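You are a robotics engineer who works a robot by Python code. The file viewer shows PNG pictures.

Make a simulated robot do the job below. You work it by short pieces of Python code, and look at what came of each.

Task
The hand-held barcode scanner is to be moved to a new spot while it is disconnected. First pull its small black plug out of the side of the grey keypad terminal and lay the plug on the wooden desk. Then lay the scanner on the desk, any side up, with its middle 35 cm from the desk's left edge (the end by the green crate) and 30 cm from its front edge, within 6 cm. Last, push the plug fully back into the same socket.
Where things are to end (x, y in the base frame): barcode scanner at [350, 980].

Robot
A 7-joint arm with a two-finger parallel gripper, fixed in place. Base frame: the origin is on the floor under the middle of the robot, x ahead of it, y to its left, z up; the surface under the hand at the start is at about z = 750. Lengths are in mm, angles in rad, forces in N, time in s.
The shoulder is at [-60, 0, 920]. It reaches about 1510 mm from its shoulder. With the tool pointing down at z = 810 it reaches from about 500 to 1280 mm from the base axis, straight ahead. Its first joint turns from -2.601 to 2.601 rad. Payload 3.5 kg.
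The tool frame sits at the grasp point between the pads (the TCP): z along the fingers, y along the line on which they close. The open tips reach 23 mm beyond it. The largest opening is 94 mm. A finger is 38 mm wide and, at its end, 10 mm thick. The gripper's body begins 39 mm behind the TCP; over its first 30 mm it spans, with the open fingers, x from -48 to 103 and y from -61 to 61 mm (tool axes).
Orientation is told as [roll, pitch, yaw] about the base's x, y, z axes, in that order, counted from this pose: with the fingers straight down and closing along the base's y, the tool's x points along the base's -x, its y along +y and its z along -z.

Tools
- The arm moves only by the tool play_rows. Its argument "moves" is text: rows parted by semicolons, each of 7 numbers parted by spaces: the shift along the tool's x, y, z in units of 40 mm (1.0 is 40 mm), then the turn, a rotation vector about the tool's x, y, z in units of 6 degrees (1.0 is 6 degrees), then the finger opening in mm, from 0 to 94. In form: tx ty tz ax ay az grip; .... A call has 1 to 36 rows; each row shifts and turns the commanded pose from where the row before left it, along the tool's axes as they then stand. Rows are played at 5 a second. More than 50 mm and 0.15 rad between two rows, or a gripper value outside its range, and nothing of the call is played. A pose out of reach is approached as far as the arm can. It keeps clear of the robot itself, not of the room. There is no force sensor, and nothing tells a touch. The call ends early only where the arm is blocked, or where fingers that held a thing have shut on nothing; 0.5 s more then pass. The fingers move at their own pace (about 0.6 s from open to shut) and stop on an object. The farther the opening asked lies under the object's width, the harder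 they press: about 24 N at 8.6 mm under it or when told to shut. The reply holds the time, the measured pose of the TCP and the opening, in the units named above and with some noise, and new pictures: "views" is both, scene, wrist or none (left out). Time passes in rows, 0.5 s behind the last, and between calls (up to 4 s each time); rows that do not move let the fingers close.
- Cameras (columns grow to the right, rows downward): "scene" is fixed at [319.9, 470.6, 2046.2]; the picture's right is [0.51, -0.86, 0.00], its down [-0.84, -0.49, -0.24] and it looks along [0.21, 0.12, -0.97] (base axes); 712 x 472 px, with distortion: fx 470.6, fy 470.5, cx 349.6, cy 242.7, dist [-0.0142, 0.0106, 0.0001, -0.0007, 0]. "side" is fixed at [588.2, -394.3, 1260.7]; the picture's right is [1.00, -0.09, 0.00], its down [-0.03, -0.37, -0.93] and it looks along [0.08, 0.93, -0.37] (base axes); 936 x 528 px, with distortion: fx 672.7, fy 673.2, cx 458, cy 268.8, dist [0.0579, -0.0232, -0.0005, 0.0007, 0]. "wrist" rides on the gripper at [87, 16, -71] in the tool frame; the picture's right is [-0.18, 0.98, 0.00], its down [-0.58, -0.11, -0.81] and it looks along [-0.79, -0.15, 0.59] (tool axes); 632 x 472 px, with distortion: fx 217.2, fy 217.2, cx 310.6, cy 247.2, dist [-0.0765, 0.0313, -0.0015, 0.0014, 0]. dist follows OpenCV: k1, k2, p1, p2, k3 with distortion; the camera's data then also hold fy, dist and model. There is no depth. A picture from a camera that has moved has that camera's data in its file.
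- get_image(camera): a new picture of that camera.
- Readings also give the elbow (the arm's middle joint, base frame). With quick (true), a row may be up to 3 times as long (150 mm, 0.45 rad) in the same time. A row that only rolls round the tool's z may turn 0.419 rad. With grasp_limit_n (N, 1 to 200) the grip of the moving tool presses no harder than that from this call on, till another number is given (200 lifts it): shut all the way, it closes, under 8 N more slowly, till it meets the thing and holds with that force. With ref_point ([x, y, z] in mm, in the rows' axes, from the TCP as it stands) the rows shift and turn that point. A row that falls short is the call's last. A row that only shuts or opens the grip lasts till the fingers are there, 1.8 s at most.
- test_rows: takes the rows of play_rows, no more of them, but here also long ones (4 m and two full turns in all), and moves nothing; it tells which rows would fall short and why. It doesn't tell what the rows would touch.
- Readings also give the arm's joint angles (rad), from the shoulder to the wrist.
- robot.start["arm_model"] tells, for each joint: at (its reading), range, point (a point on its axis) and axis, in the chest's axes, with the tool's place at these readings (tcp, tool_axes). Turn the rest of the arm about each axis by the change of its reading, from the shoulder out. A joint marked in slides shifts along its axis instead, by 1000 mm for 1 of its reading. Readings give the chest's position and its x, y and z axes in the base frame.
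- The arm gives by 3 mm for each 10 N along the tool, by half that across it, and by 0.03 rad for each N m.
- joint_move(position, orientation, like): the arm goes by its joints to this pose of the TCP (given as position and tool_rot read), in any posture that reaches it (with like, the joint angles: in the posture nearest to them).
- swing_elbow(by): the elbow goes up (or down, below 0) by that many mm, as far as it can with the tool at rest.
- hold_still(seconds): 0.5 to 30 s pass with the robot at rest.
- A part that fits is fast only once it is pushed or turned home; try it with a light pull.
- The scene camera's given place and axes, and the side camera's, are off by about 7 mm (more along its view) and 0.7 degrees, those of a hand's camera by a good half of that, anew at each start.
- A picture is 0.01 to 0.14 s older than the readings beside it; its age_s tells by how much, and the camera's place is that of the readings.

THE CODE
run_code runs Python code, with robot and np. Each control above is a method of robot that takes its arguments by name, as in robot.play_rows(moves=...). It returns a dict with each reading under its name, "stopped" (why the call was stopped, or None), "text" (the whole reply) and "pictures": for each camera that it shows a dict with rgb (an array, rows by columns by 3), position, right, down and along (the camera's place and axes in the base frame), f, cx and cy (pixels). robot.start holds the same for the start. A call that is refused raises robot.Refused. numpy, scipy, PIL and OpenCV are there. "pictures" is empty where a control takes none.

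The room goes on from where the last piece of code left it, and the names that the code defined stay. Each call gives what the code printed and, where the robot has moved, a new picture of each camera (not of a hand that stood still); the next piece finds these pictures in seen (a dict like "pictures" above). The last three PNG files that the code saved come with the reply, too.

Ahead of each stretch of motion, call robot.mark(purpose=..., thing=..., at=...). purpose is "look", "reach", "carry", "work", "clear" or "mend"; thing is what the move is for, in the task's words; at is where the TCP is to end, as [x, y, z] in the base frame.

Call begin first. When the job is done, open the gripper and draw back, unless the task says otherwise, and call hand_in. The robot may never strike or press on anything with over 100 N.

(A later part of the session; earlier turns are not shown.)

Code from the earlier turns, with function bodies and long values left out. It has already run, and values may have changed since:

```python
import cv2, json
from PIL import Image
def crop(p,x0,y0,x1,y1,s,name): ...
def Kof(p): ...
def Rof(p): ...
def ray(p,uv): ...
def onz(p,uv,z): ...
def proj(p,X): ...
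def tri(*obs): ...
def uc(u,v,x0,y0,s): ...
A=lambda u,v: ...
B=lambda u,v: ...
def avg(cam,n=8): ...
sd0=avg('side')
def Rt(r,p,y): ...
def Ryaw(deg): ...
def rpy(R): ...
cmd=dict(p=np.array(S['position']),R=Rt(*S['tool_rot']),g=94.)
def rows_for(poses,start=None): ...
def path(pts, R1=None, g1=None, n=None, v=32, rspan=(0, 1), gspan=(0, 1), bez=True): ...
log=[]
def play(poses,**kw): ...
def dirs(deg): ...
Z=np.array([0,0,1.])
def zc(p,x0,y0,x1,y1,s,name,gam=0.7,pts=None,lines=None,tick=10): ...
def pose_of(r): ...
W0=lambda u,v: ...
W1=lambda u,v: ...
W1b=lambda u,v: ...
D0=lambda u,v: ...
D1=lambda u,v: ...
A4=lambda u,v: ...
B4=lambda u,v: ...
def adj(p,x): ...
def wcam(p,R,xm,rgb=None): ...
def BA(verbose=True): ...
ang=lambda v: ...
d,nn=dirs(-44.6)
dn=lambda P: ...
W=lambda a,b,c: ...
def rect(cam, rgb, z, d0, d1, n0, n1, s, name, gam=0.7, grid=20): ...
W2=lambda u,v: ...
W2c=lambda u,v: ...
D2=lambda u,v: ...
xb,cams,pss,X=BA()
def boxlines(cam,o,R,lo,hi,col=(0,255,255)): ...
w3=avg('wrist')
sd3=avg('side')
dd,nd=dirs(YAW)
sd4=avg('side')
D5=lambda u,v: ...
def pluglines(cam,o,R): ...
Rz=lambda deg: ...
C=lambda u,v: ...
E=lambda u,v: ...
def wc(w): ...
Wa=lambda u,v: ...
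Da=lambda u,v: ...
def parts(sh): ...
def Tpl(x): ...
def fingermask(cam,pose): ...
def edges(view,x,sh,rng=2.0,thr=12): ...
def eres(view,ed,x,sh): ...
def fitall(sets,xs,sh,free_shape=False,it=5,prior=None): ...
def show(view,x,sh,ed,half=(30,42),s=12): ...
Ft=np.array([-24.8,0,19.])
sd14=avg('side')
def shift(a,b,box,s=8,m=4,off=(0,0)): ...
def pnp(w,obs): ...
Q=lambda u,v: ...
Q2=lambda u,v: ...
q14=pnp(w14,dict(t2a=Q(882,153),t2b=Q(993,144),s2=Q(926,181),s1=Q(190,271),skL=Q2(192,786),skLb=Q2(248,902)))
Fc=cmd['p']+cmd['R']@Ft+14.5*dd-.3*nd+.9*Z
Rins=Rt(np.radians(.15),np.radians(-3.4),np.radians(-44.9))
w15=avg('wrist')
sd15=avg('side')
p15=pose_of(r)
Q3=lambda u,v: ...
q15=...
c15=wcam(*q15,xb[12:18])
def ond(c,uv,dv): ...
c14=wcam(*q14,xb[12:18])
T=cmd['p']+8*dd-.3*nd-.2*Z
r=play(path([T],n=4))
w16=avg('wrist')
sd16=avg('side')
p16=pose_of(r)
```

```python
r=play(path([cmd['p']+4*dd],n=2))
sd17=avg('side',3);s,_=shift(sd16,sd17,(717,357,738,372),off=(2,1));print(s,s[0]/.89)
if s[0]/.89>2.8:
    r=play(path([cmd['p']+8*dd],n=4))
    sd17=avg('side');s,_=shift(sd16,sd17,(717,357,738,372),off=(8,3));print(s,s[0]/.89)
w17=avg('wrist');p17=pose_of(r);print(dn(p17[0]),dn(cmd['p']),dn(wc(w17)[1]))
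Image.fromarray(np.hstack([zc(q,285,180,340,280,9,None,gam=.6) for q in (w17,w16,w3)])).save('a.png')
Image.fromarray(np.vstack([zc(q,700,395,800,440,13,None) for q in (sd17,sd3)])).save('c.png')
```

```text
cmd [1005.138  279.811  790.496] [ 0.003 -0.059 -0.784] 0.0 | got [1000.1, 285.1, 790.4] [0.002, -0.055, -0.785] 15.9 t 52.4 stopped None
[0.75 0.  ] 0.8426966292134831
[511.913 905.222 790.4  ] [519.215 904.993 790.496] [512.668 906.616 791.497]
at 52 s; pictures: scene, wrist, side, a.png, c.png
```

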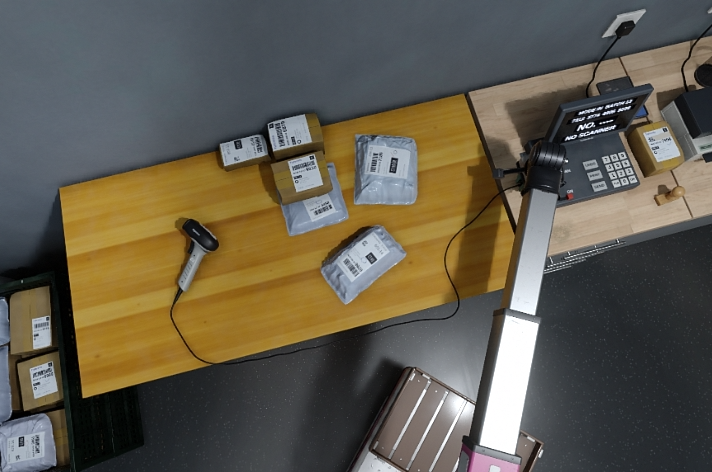

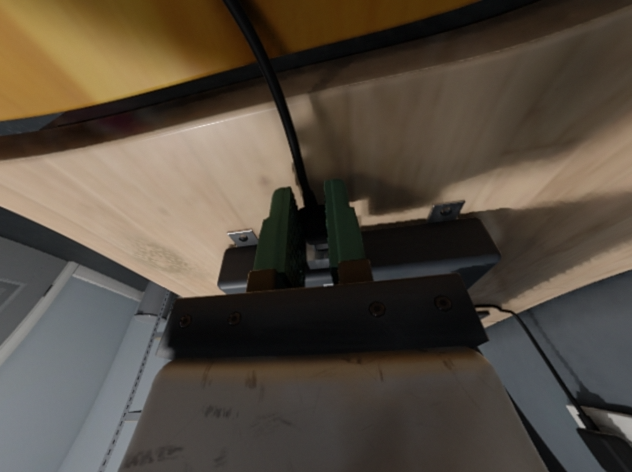

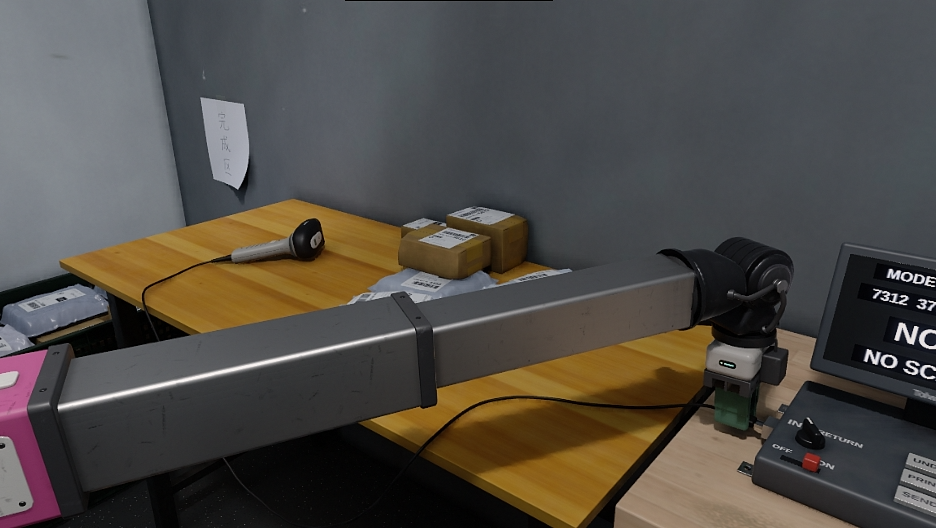

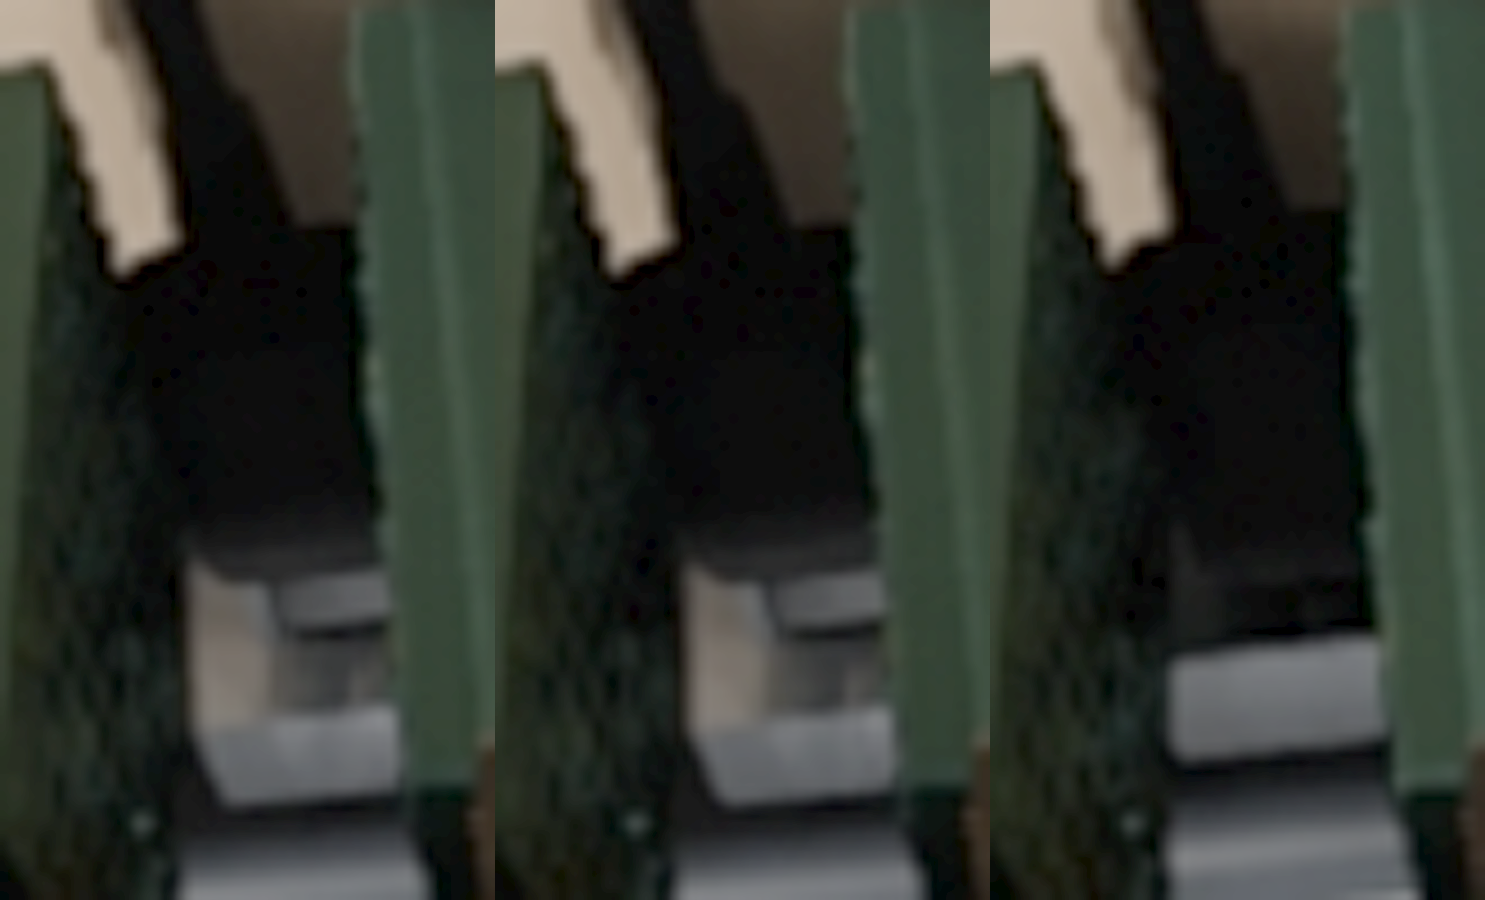

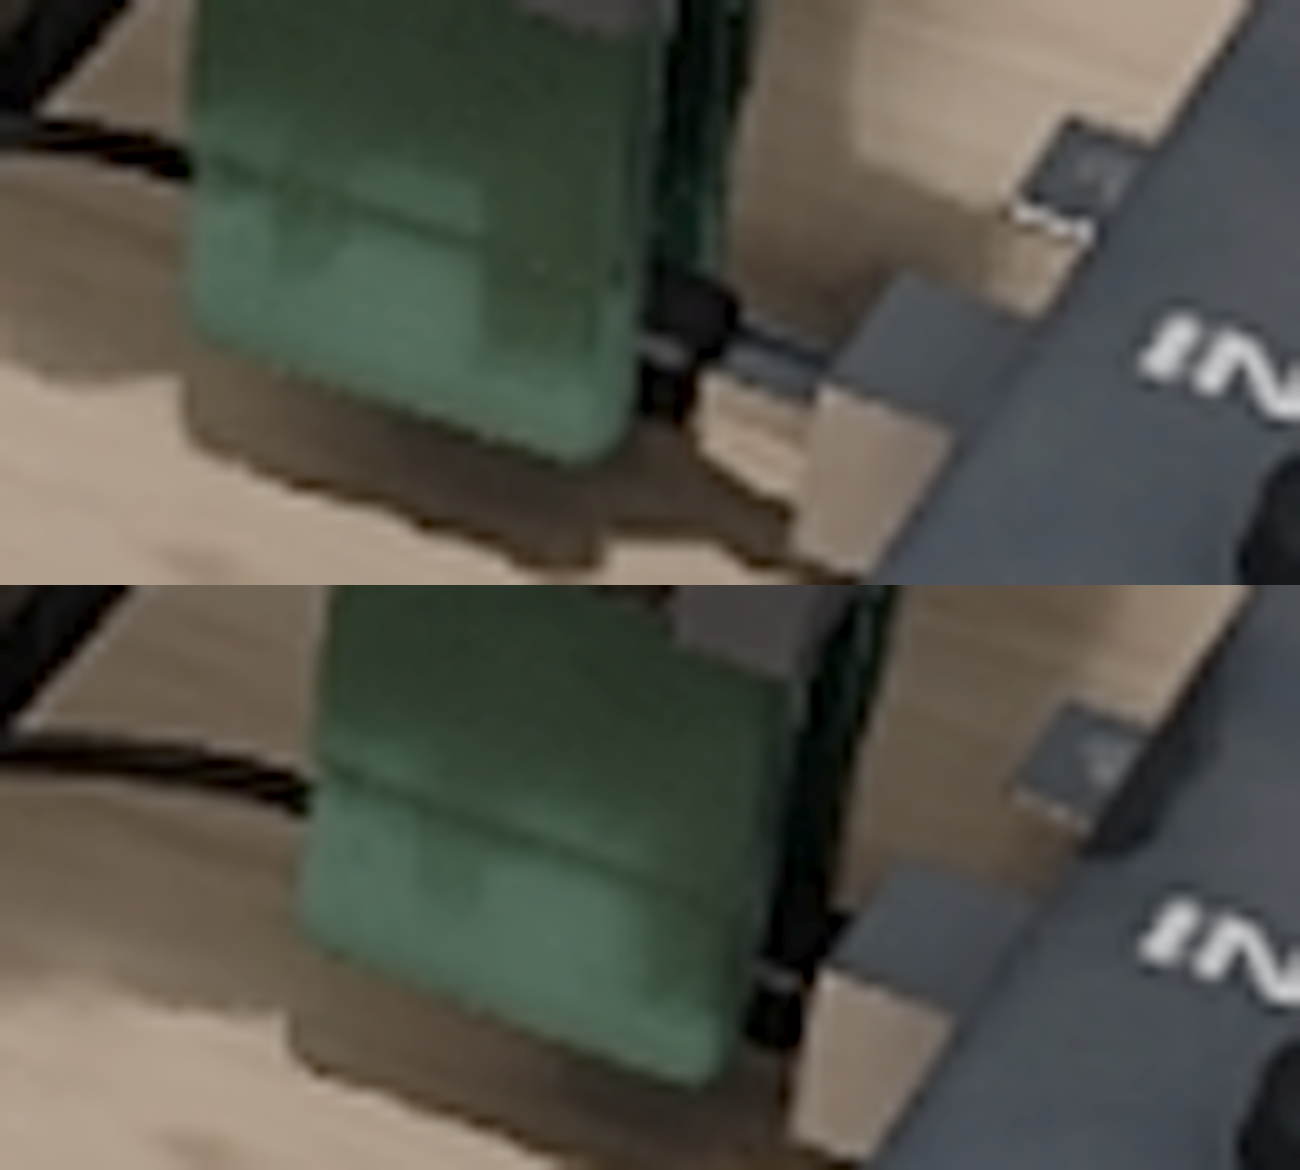

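```python
obs15=dict(t2a=Q(897,100),t2b=Q(1019,86),s2=Q(944,127),s1=Q(159,227),t1b=Q(192,195),skLb=Q3(220,870))
def track(wa,qa,wb,obs,guess):
    ca=wcam(*qa,xb[12:18]);cb=wcam(qa[0]+guess,qa[1],xb[12:18]);o={}
    for k,uv in obs.items():
        off=np.round(proj(cb,X[k])[0]-proj(ca,X[k])[0]).astype(int);u,v=np.round(uv).astype(int);h=3 if k=='skLb' else 5
        s,m=shift(wa,wb,(u-h,v-h,u+h+1,v+h+1),off=tuple(off));o[k]=np.array(uv)+s;print(k,s,m,end='; ')
    print();return o
q15=pnp(w15,obs15)
o16=track(w15,q15,w16,obs15,5.7*dd);q16=pnp(w16,o16)
o17=track(w15,q15,w17,obs15,6*dd);q17=pnp(w17,o17)
print(shift(sd15,sd16,(745,413,753,425),off=(5,2)),shift(sd16,sd17,(750,415,758,427)))
Image.fromarray(np.hstack([zc(q,302,238,332,276,18,None,gam=.7) for q in (w15,w16,w17)])).save('a.png')
Image.fromarray(np.vstack([zc(q,738,410,782,436,18,None,gam=1) for q in (sd15,sd17,sd0)])).save('c.png')
for l in log[-4:]: print(l[1]['joint angles'])
```

```text
tcp [507.464 906.647 791.115] [  0.196  -3.661 -44.757] face [533.427 906.641 773.738] cost 8.5
t2a [ 4.75  -5.375] 0.925; t2b [ 5.375 -6.125] 0.995; s2 [ 4.625 -5.625] 0.905; s1 [-1.75  -4.125] 0.948; t1b [-1.125 -4.5  ] 0.927; skLb [ 0.375 -3.75 ] 0.996; 
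tcp [513.31  905.466 791.232] [  0.088  -3.436 -44.952] face [539.204 905.336 773.752] cost 8.8
t2a [ 4.875 -5.25 ] 0.877; t2b [ 5.375 -6.25 ] 0.995; s2 [ 4.625 -5.875] 0.856; s1 [-1.875 -4.125] 0.936; t1b [-1.25 -4.5 ] 0.925; skLb [ 0.25 -3.75] 0.997; 
tcp [513.655 905.562 791.374] [  0.035  -3.116 -44.96 ] face [539.45  905.412 773.75 ] cost 9.8
(array([4.75, 2.25]), 0.986) (array([0.125, 0.   ]), 0.996)
[-0.29, 1.609, 0.271, 0.272, -0.061, -1.576, 1.072]
[-0.276, 1.611, 0.274, 0.278, -0.054, -1.578, 1.058]
[-0.271, 1.611, 0.276, 0.278, -0.051, -1.58, 1.052]
[-0.269, 1.611, 0.276, 0.279, -0.045, -1.583, 1.052]
at 52 s; pictures: a.png, c.png
```

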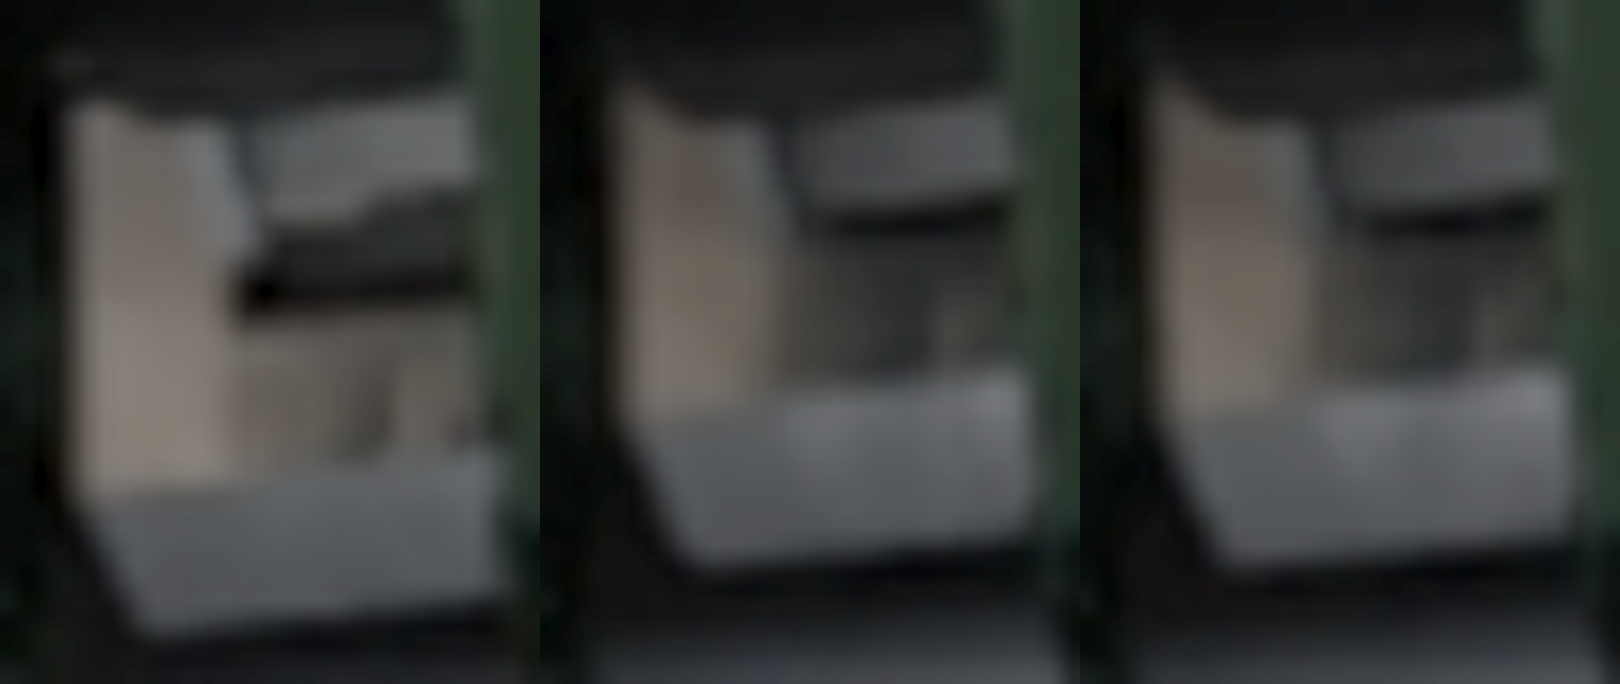

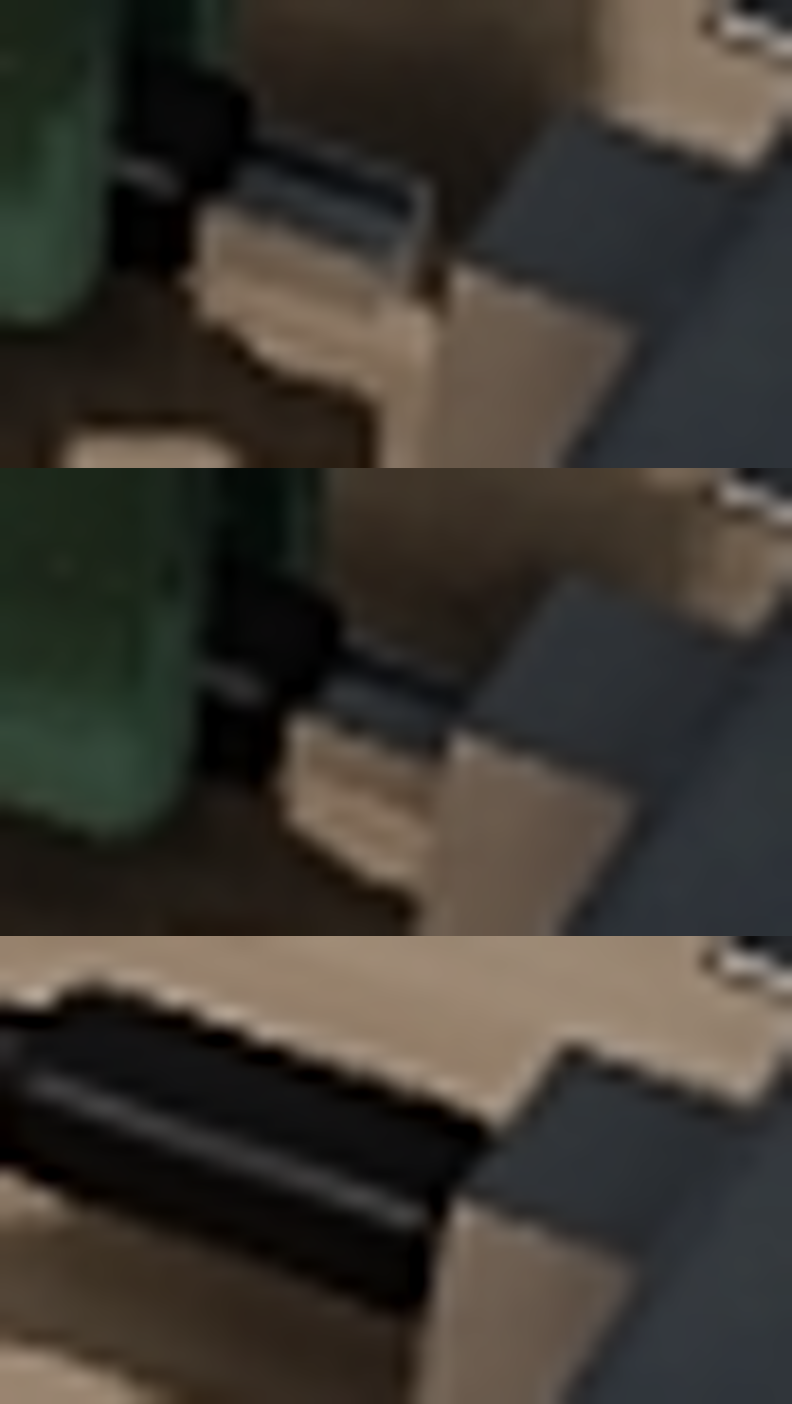

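```python
T=cmd['p']-7*dd+.9*nd-.55*Z
robot.mark(purpose='mend',thing='small black plug',at=list(T))
r=play([(cmd['p']-4*dd,cmd['R'],0.),(T,cmd['R'],0.)])
w18=avg('wrist');sd18=avg('side');print(dn(cmd['p']))
q18=pnp(w18,track(w16,q16,w18,o16,0*dd))
print(shift(sd16,sd18,(750,415,758,427)))
Image.fromarray(np.hstack([zc(q,302,238,332,276,18,None,gam=.7) for q in (w15,w16,w18)])).save('a.png')
Image.fromarray(np.vstack([zc(q,738,410,782,436,18,None,gam=1) for q in (sd17,sd18,sd0)])).save('c.png')
```

```text
cmd [1000.805  285.382  789.946] [ 0.003 -0.059 -0.784] 0.0 | got [999.2, 288.4, 790.0] [0.001, -0.063, -0.784] 15.9 t 53.8 stopped None
[512.218 905.918 789.946]
t2a [-2.75  3.75] 0.974; t2b [-3.125  4.   ] 0.997; s2 [-2.625  3.875] 0.915; s1 [-0.5    3.125] 0.967; t1b [-0.625  3.25 ] 0.982; skLb [-1.25  3.  ] 0.997; 
tcp [510.732 906.741 790.035] [  0.133  -3.634 -44.793] face [536.686 906.698 772.645] cost 9.5
(array([-2.125, -0.625]), 0.981)
at 54 s; pictures: scene, wrist, side, a.png, c.png
```

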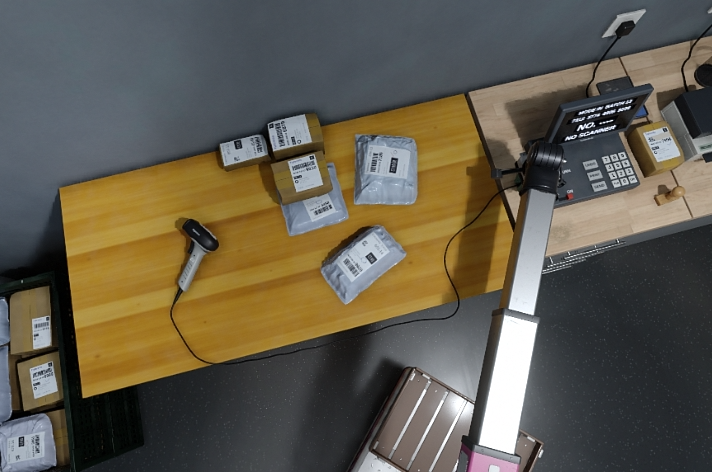

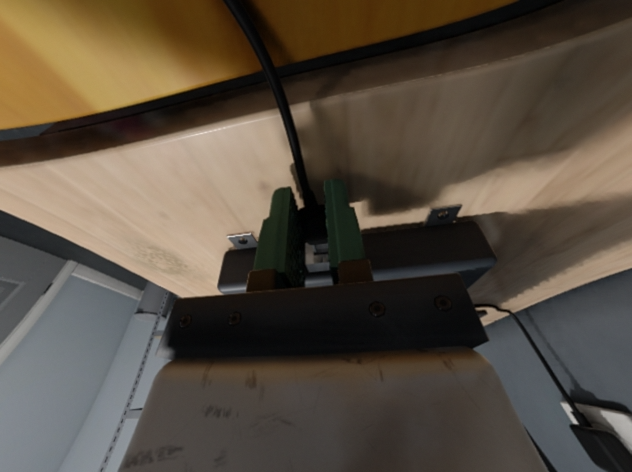

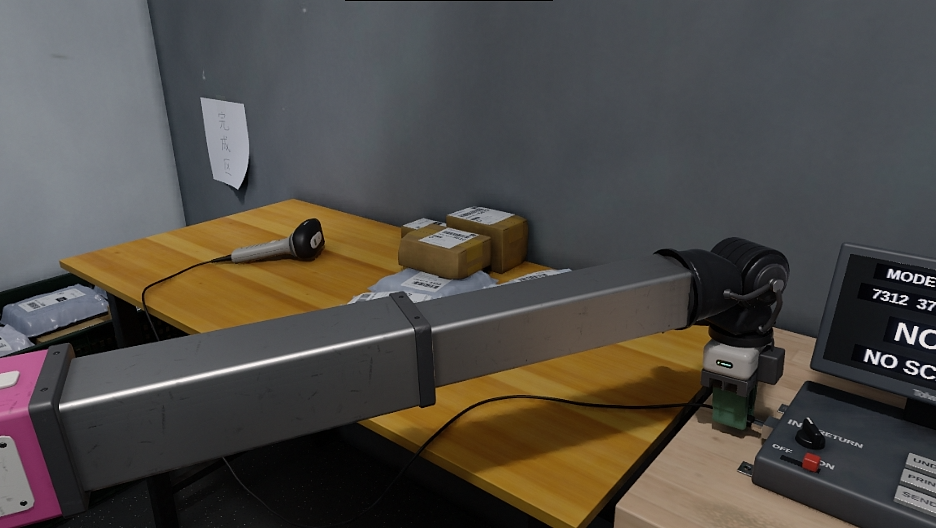

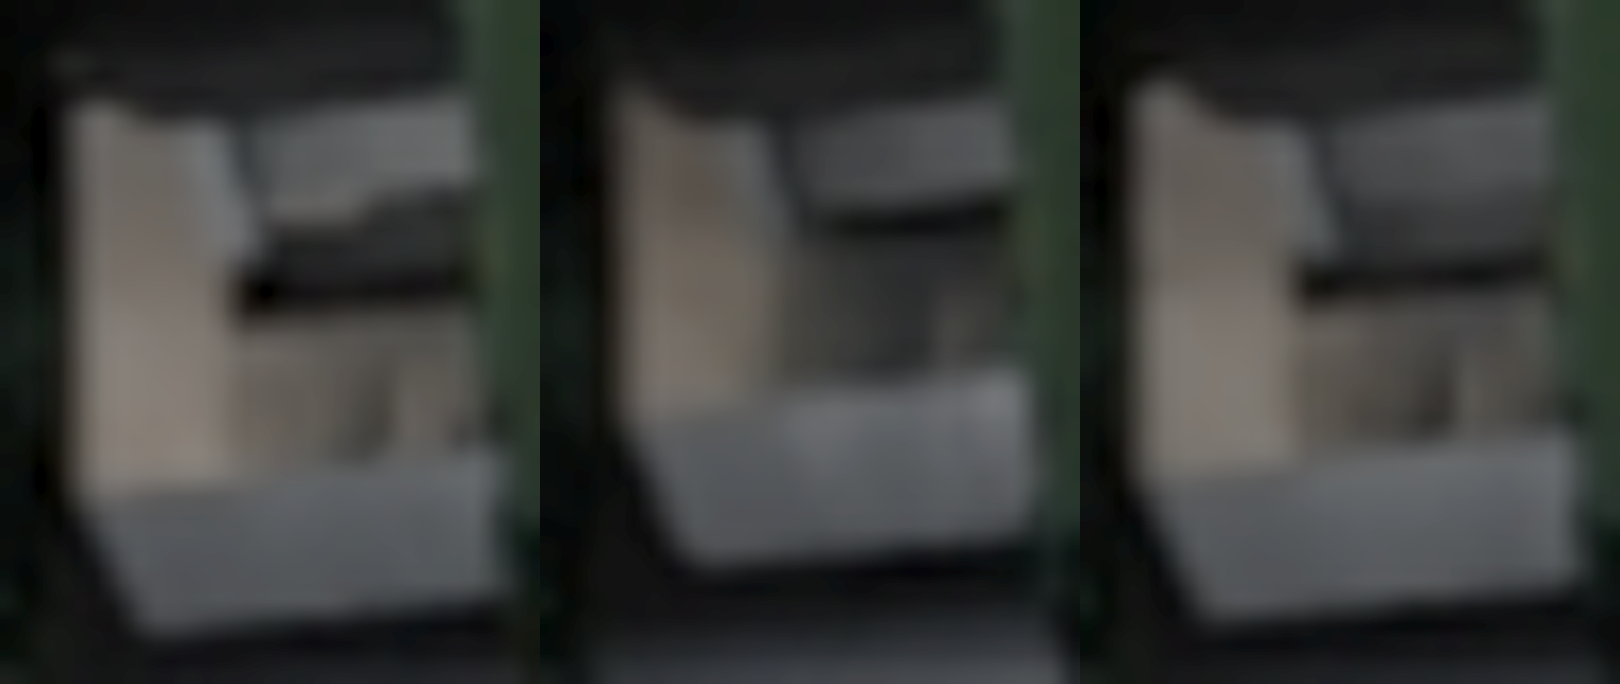

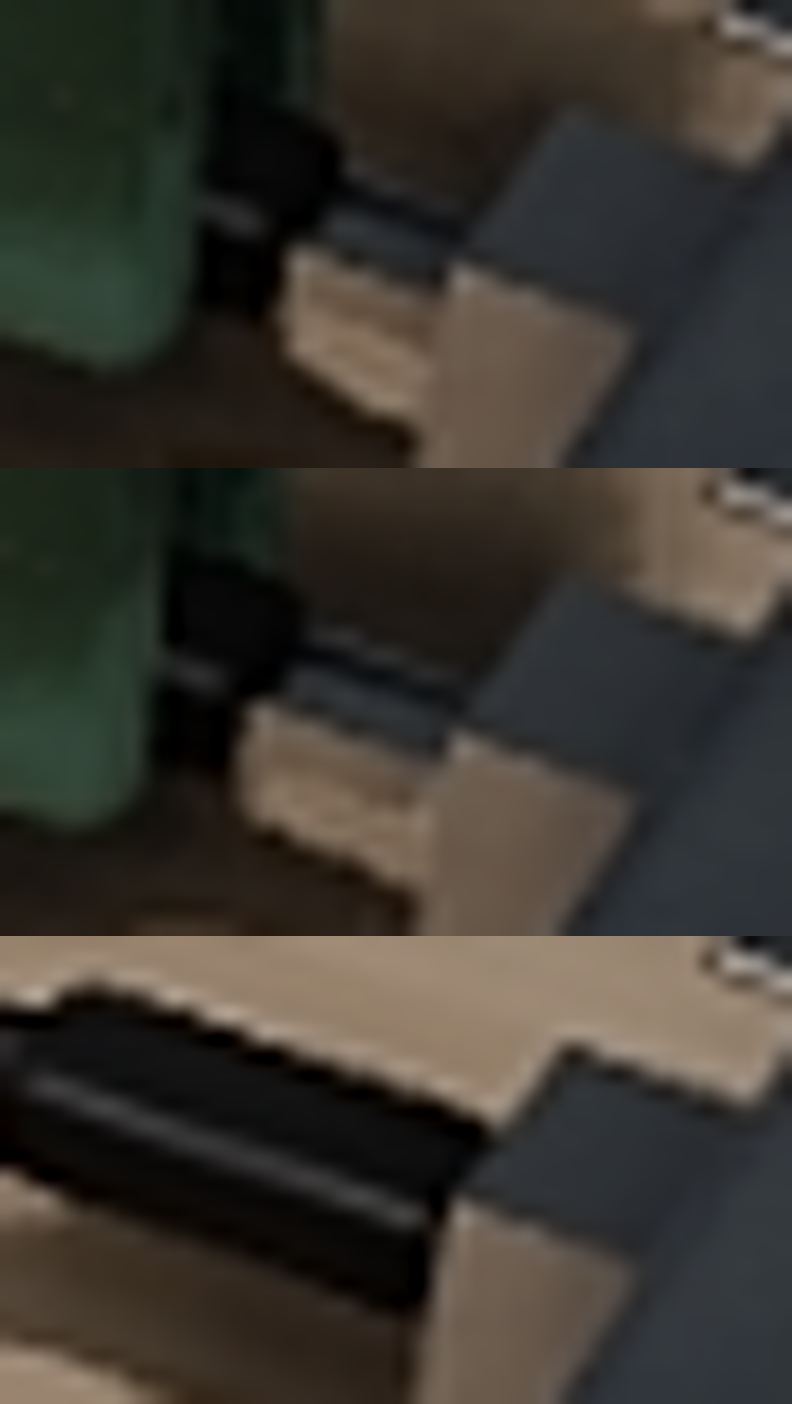

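```python
B0=cmd['p']-.35*nd+.45*Z
robot.mark(purpose='work',thing='small black plug',at=list(B0+13*dd))
r=play([(B0+k*dd,cmd['R'],0.) for k in (1,2.5,4.5,7)])
sd19=avg('side',3);s,_=shift(sd16,sd19,(717,357,738,372),off=(2,1));print(s,s[0]/.89)
if s[0]/.89>2.2:
    r=play(path([cmd['p']+8.5*dd],n=4))
sd19=avg('side');s,_=shift(sd16,sd19,(717,357,738,372),off=(5,2),m=8);print(s,s[0]/.89)
w19=avg('wrist');print(dn(cmd['p']))
q19=pnp(w19,track(w16,q16,w19,o16,s[0]/.89*dd))
Image.fromarray(np.hstack([zc(q,285,180,340,280,9,None,gam=.6) for q in (w19,w16,w3)])).save('a.png')
Image.fromarray(np.vstack([zc(q,738,410,782,436,18,None,gam=1) for q in (sd19,sd3,sd0)])).save('c.png')
```

```text
cmd [1005.526  280.201  790.396] [ 0.003 -0.059 -0.784] 0.0 | got [1004.1, 283.3, 791.9] [-0.001, -0.059, -0.783] 15.9 t 54.9 stopped None
[3.125 0.875] 3.5112359550561796
cmd [1011.557  274.211  790.396] [ 0.003 -0.059 -0.784] 0.0 | got [1005.9, 280.6, 789.9] [0.001, -0.05, -0.783] 15.9 t 55.9 stopped None
[7.   1.75] 7.865168539325842
[527.717 905.514 790.396]
t2a [ 1.375 -4.625] 0.83; t2b [ 2.875 -6.25 ] 0.991; s2 [ 2.25 -5.25] 0.634; s1 [-4.75  -4.375] 0.933; t1b [-4.5  -4.75] 0.962; skLb [-3.    -3.375] 0.996; 
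tcp [519.893 906.396 790.951] [ -0.086  -3.019 -44.915] face [545.659 906.226 773.283] cost 12.7
at 56 s; pictures: scene, wrist, side, a.png, c.png
```

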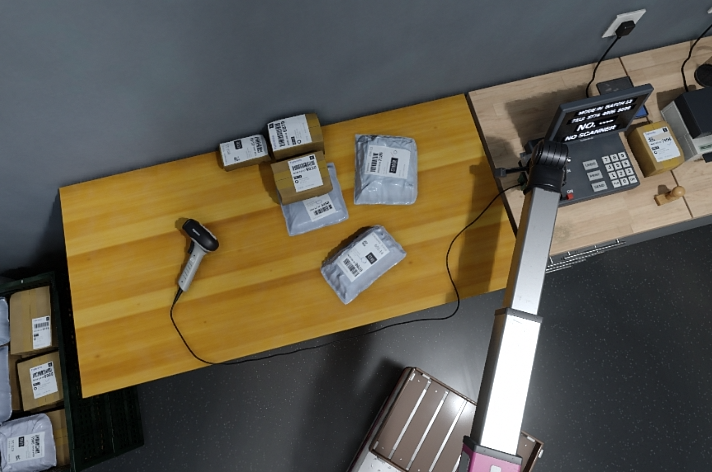

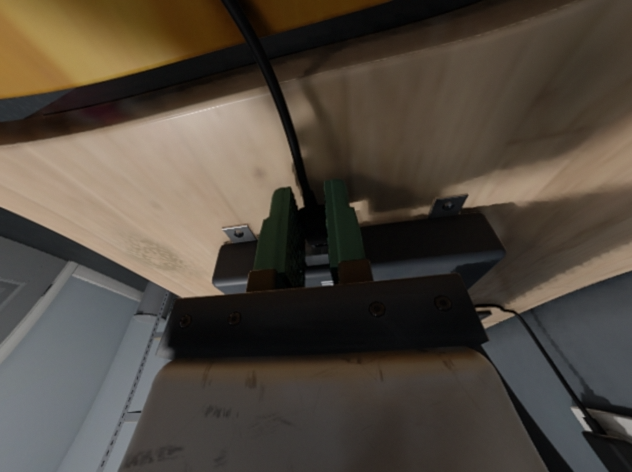

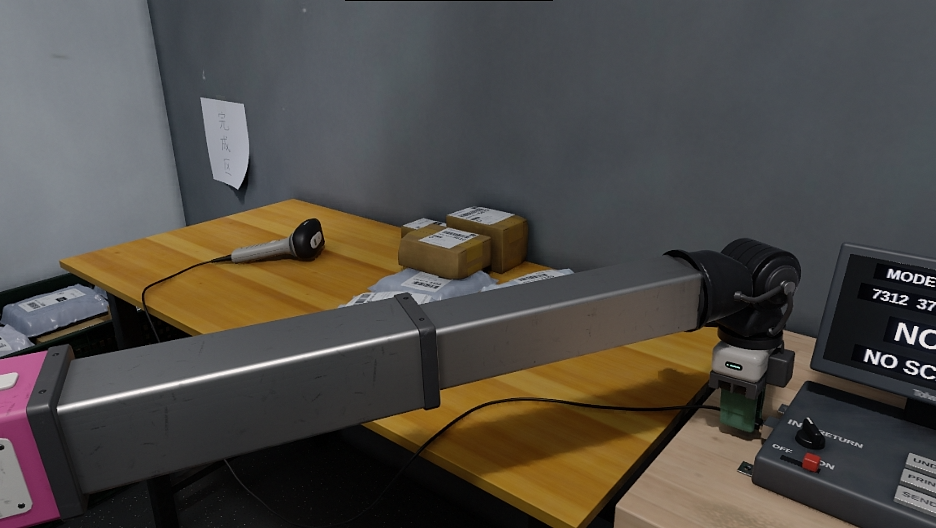

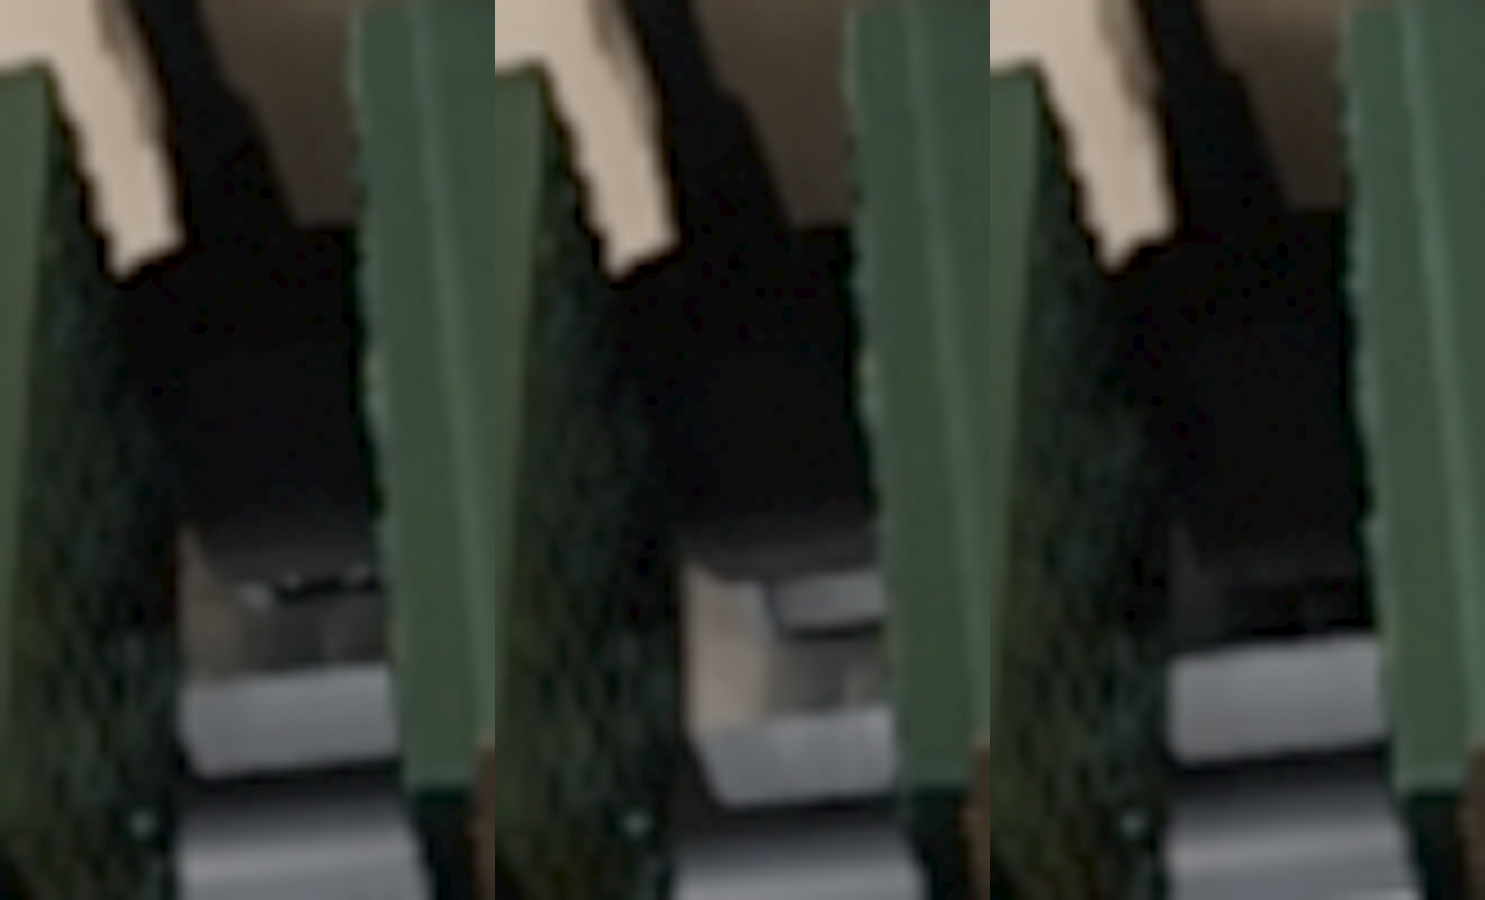

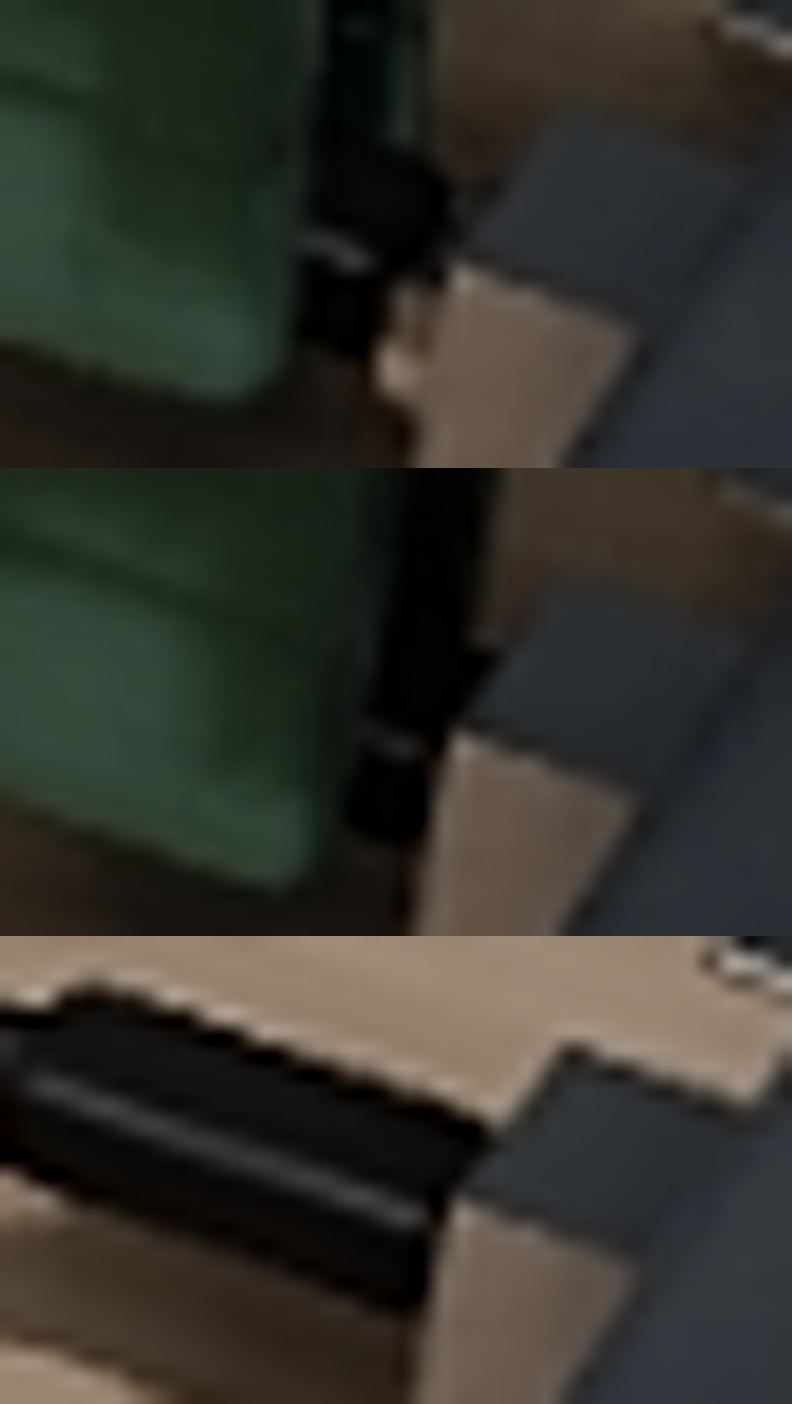

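```python
o19=track(w16,q16,w19,o16,6.5*dd)
r=play([(cmd['p']+k*dd,cmd['R'],0.) for k in (1.5,3)])
sd20=avg('side');w20=avg('wrist');s,_=shift(sd19,sd20,(724,359,745,374),off=(2,1));print(s,s[0]/.89)
q20=pnp(w20,track(w19,q19,w20,o19,s[0]/.89*dd))
Image.fromarray(np.hstack([zc(q,285,180,340,280,9,None,gam=.6) for q in (w20,w19,w3)])).save('a.png')
Image.fromarray(np.vstack([zc(q,738,410,782,436,18,None,gam=1) for q in (sd20,sd19,sd3)])).save('c.png')
```

```text
t2a [ 1.5  -4.75] 0.83; t2b [ 2.875 -6.25 ] 0.991; s2 [ 2.25 -5.25] 0.634; s1 [-4.75  -4.375] 0.933; t1b [-4.5  -4.75] 0.962; skLb [-3.    -3.375] 0.996; 
cmd [1013.686  272.098  790.396] [ 0.003 -0.059 -0.784] 0.0 | got [1008.9, 277.8, 789.9] [0.0, -0.051, -0.782] 15.9 t 56.5 stopped None
[3.875 1.375] 4.353932584269663
t2a [ 0.875 -3.625] 0.926; t2b [ 2.625 -5.   ] 0.983; s2 [ 1.625 -4.   ] 0.961; s1 [-2.75  -3.125] 0.95; t1b [-2.25 -3.5 ] 0.955; skLb [-1.25  -2.875] 0.991; 
tcp [523.958 906.35  791.017] [ -0.013  -2.918 -44.788] face [549.693 906.261 773.304] cost 23.9
at 57 s; pictures: scene, wrist, side, a.png, c.png
```

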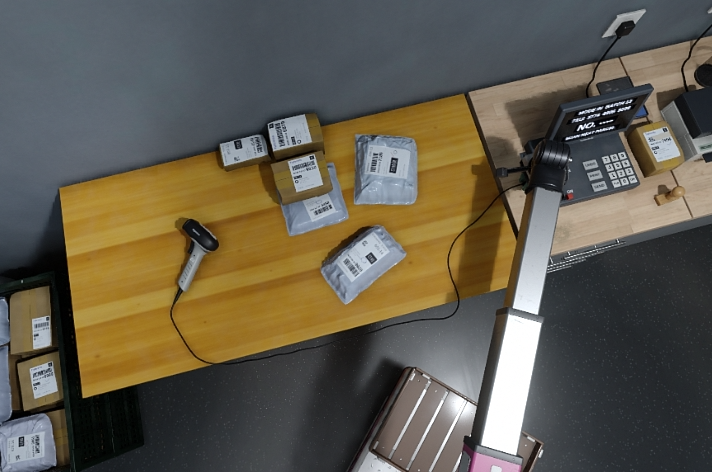

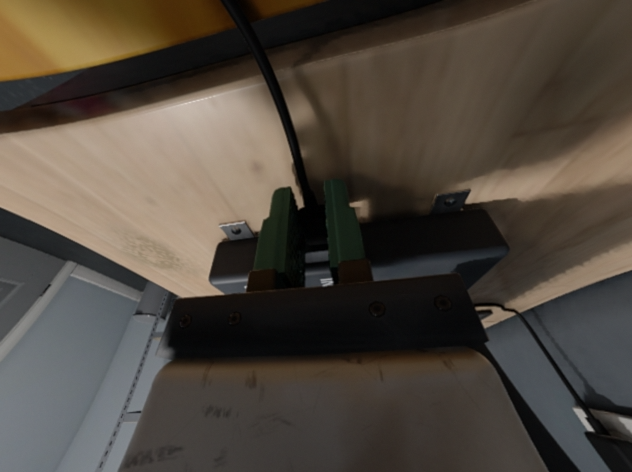

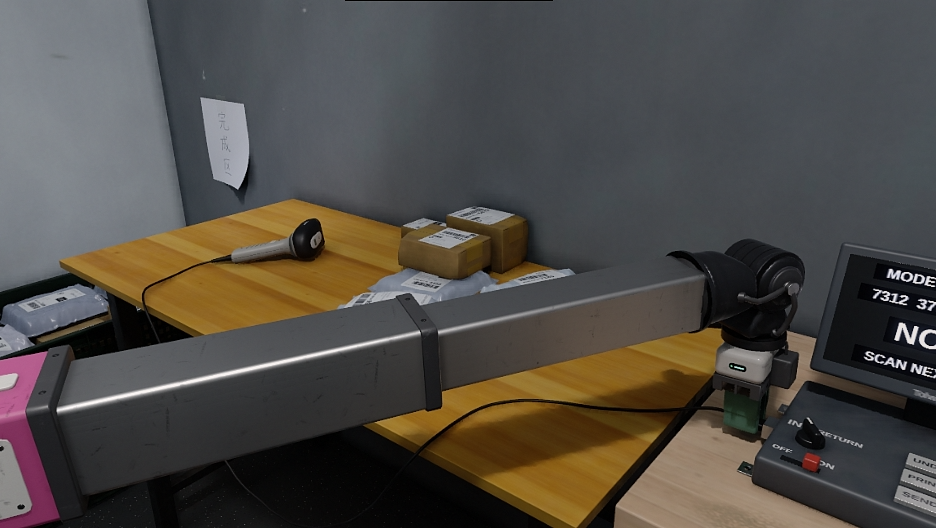

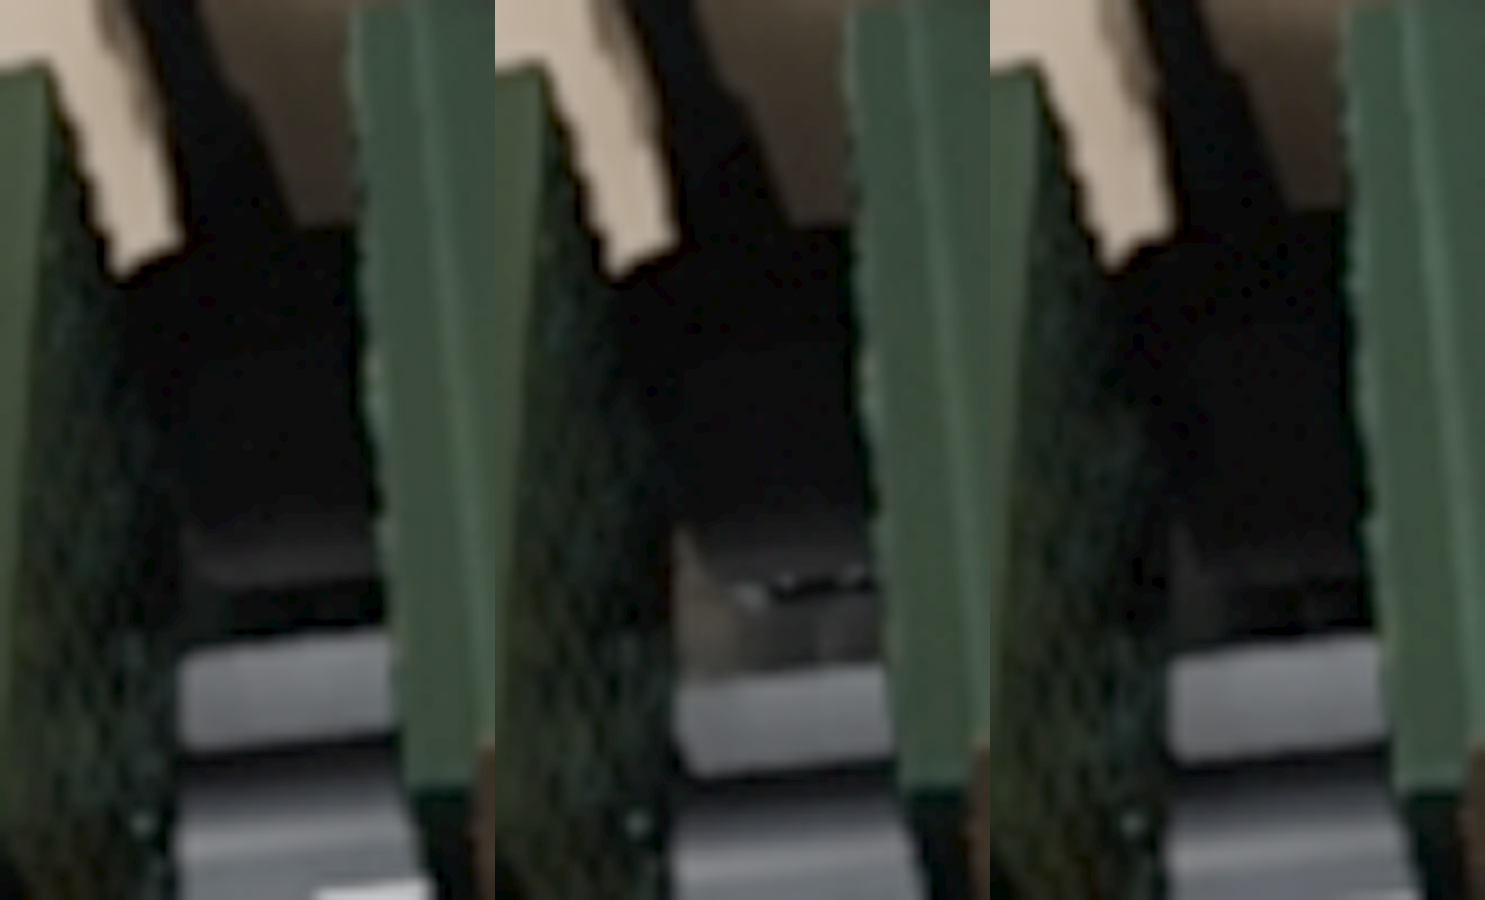

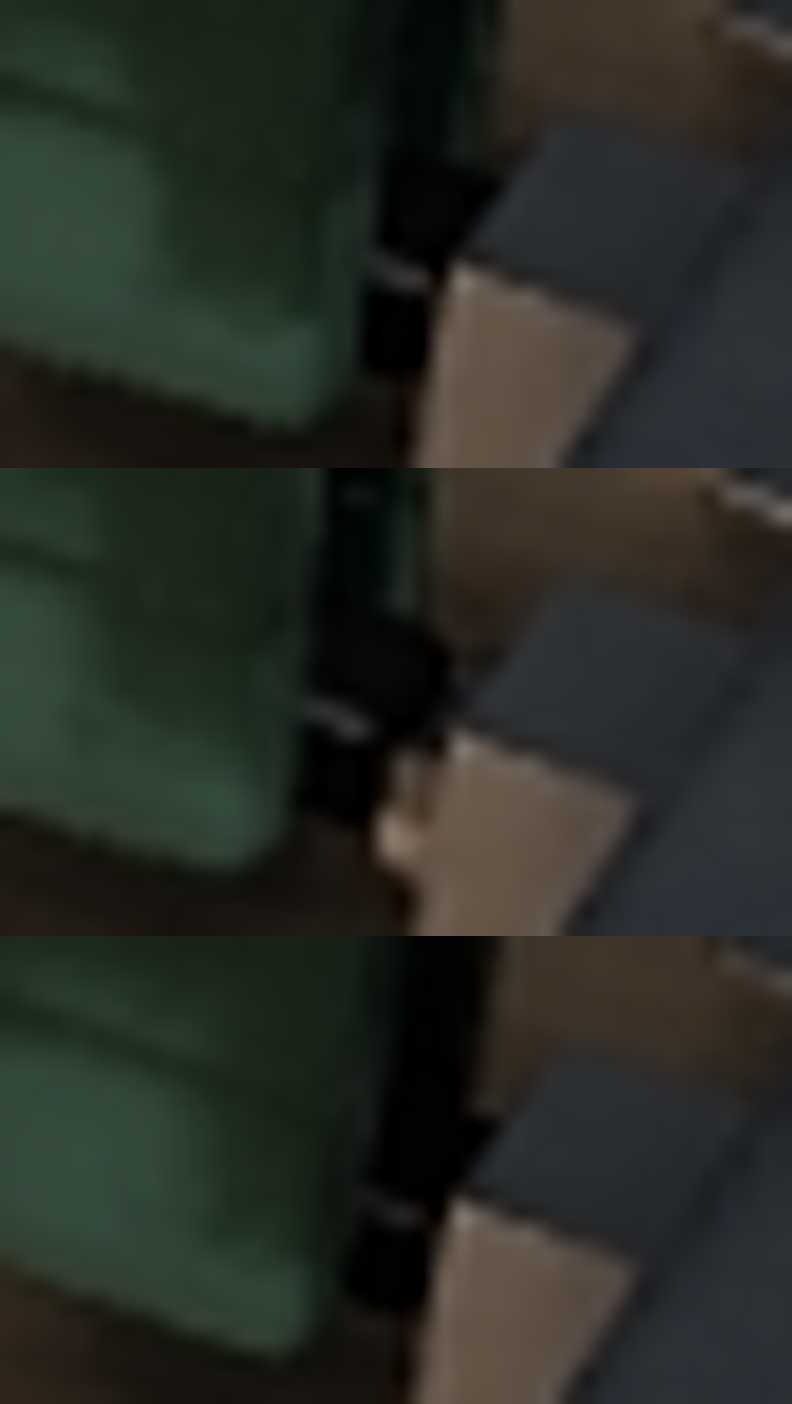

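```python
o20=track(w19,q19,w20,o19,4*dd)
robot.mark(purpose='work',thing='small black plug',at=list(cmd['p']-8.2*dd))
r=play([(cmd['p']-k*dd,cmd['R'],0.) for k in (3.5,6.5,8.2)])
sd21=avg('side');w21=avg('wrist');print(dn(cmd['p']),shift(sd20,sd21,(728,360,749,375)),shift(sd20,sd21,(748,426,759,437)))
q21=pnp(w21,track(w20,q20,w21,o20,0*dd))
Image.fromarray(np.hstack([zc(q,285,180,340,280,9,None,gam=.6) for q in (w21,w20,w3)])).save('a.png')
Image.fromarray(np.vstack([zc(q,738,410,782,436,18,None,gam=1) for q in (sd21,sd20,sd3)])).save('c.png')
```

```text
t2a [ 0.875 -3.625] 0.926; t2b [ 2.625 -5.   ] 0.983; s2 [ 1.625 -4.   ] 0.961; s1 [-2.75  -3.125] 0.95; t1b [-2.25 -3.5 ] 0.955; skLb [-1.25  -2.875] 0.991; 
cmd [1007.867  277.876  790.396] [ 0.003 -0.059 -0.784] 0.0 | got [1008.7, 277.9, 789.4] [0.002, -0.065, -0.784] 15.9 t 57.3 stopped None
[522.517 905.532 790.396] (array([-1.125,  0.125]), 0.981) (array([0.125, 0.25 ]), 0.987)
t2a [ 0.   -0.25] 0.98; t2b [ 0.125 -0.25 ] 0.995; s2 [ 1.   -0.75] 0.969; s1 [-0.125  0.   ] 0.982; t1b [-0.375  0.   ] 0.994; skLb [0. 0.] 0.999; 
tcp [523.814 906.311 790.452] [  0.068  -3.755 -44.846] face [549.805 906.222 773.117] cost 19.3
at 57 s; pictures: scene, wrist, side, a.png, c.png
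```

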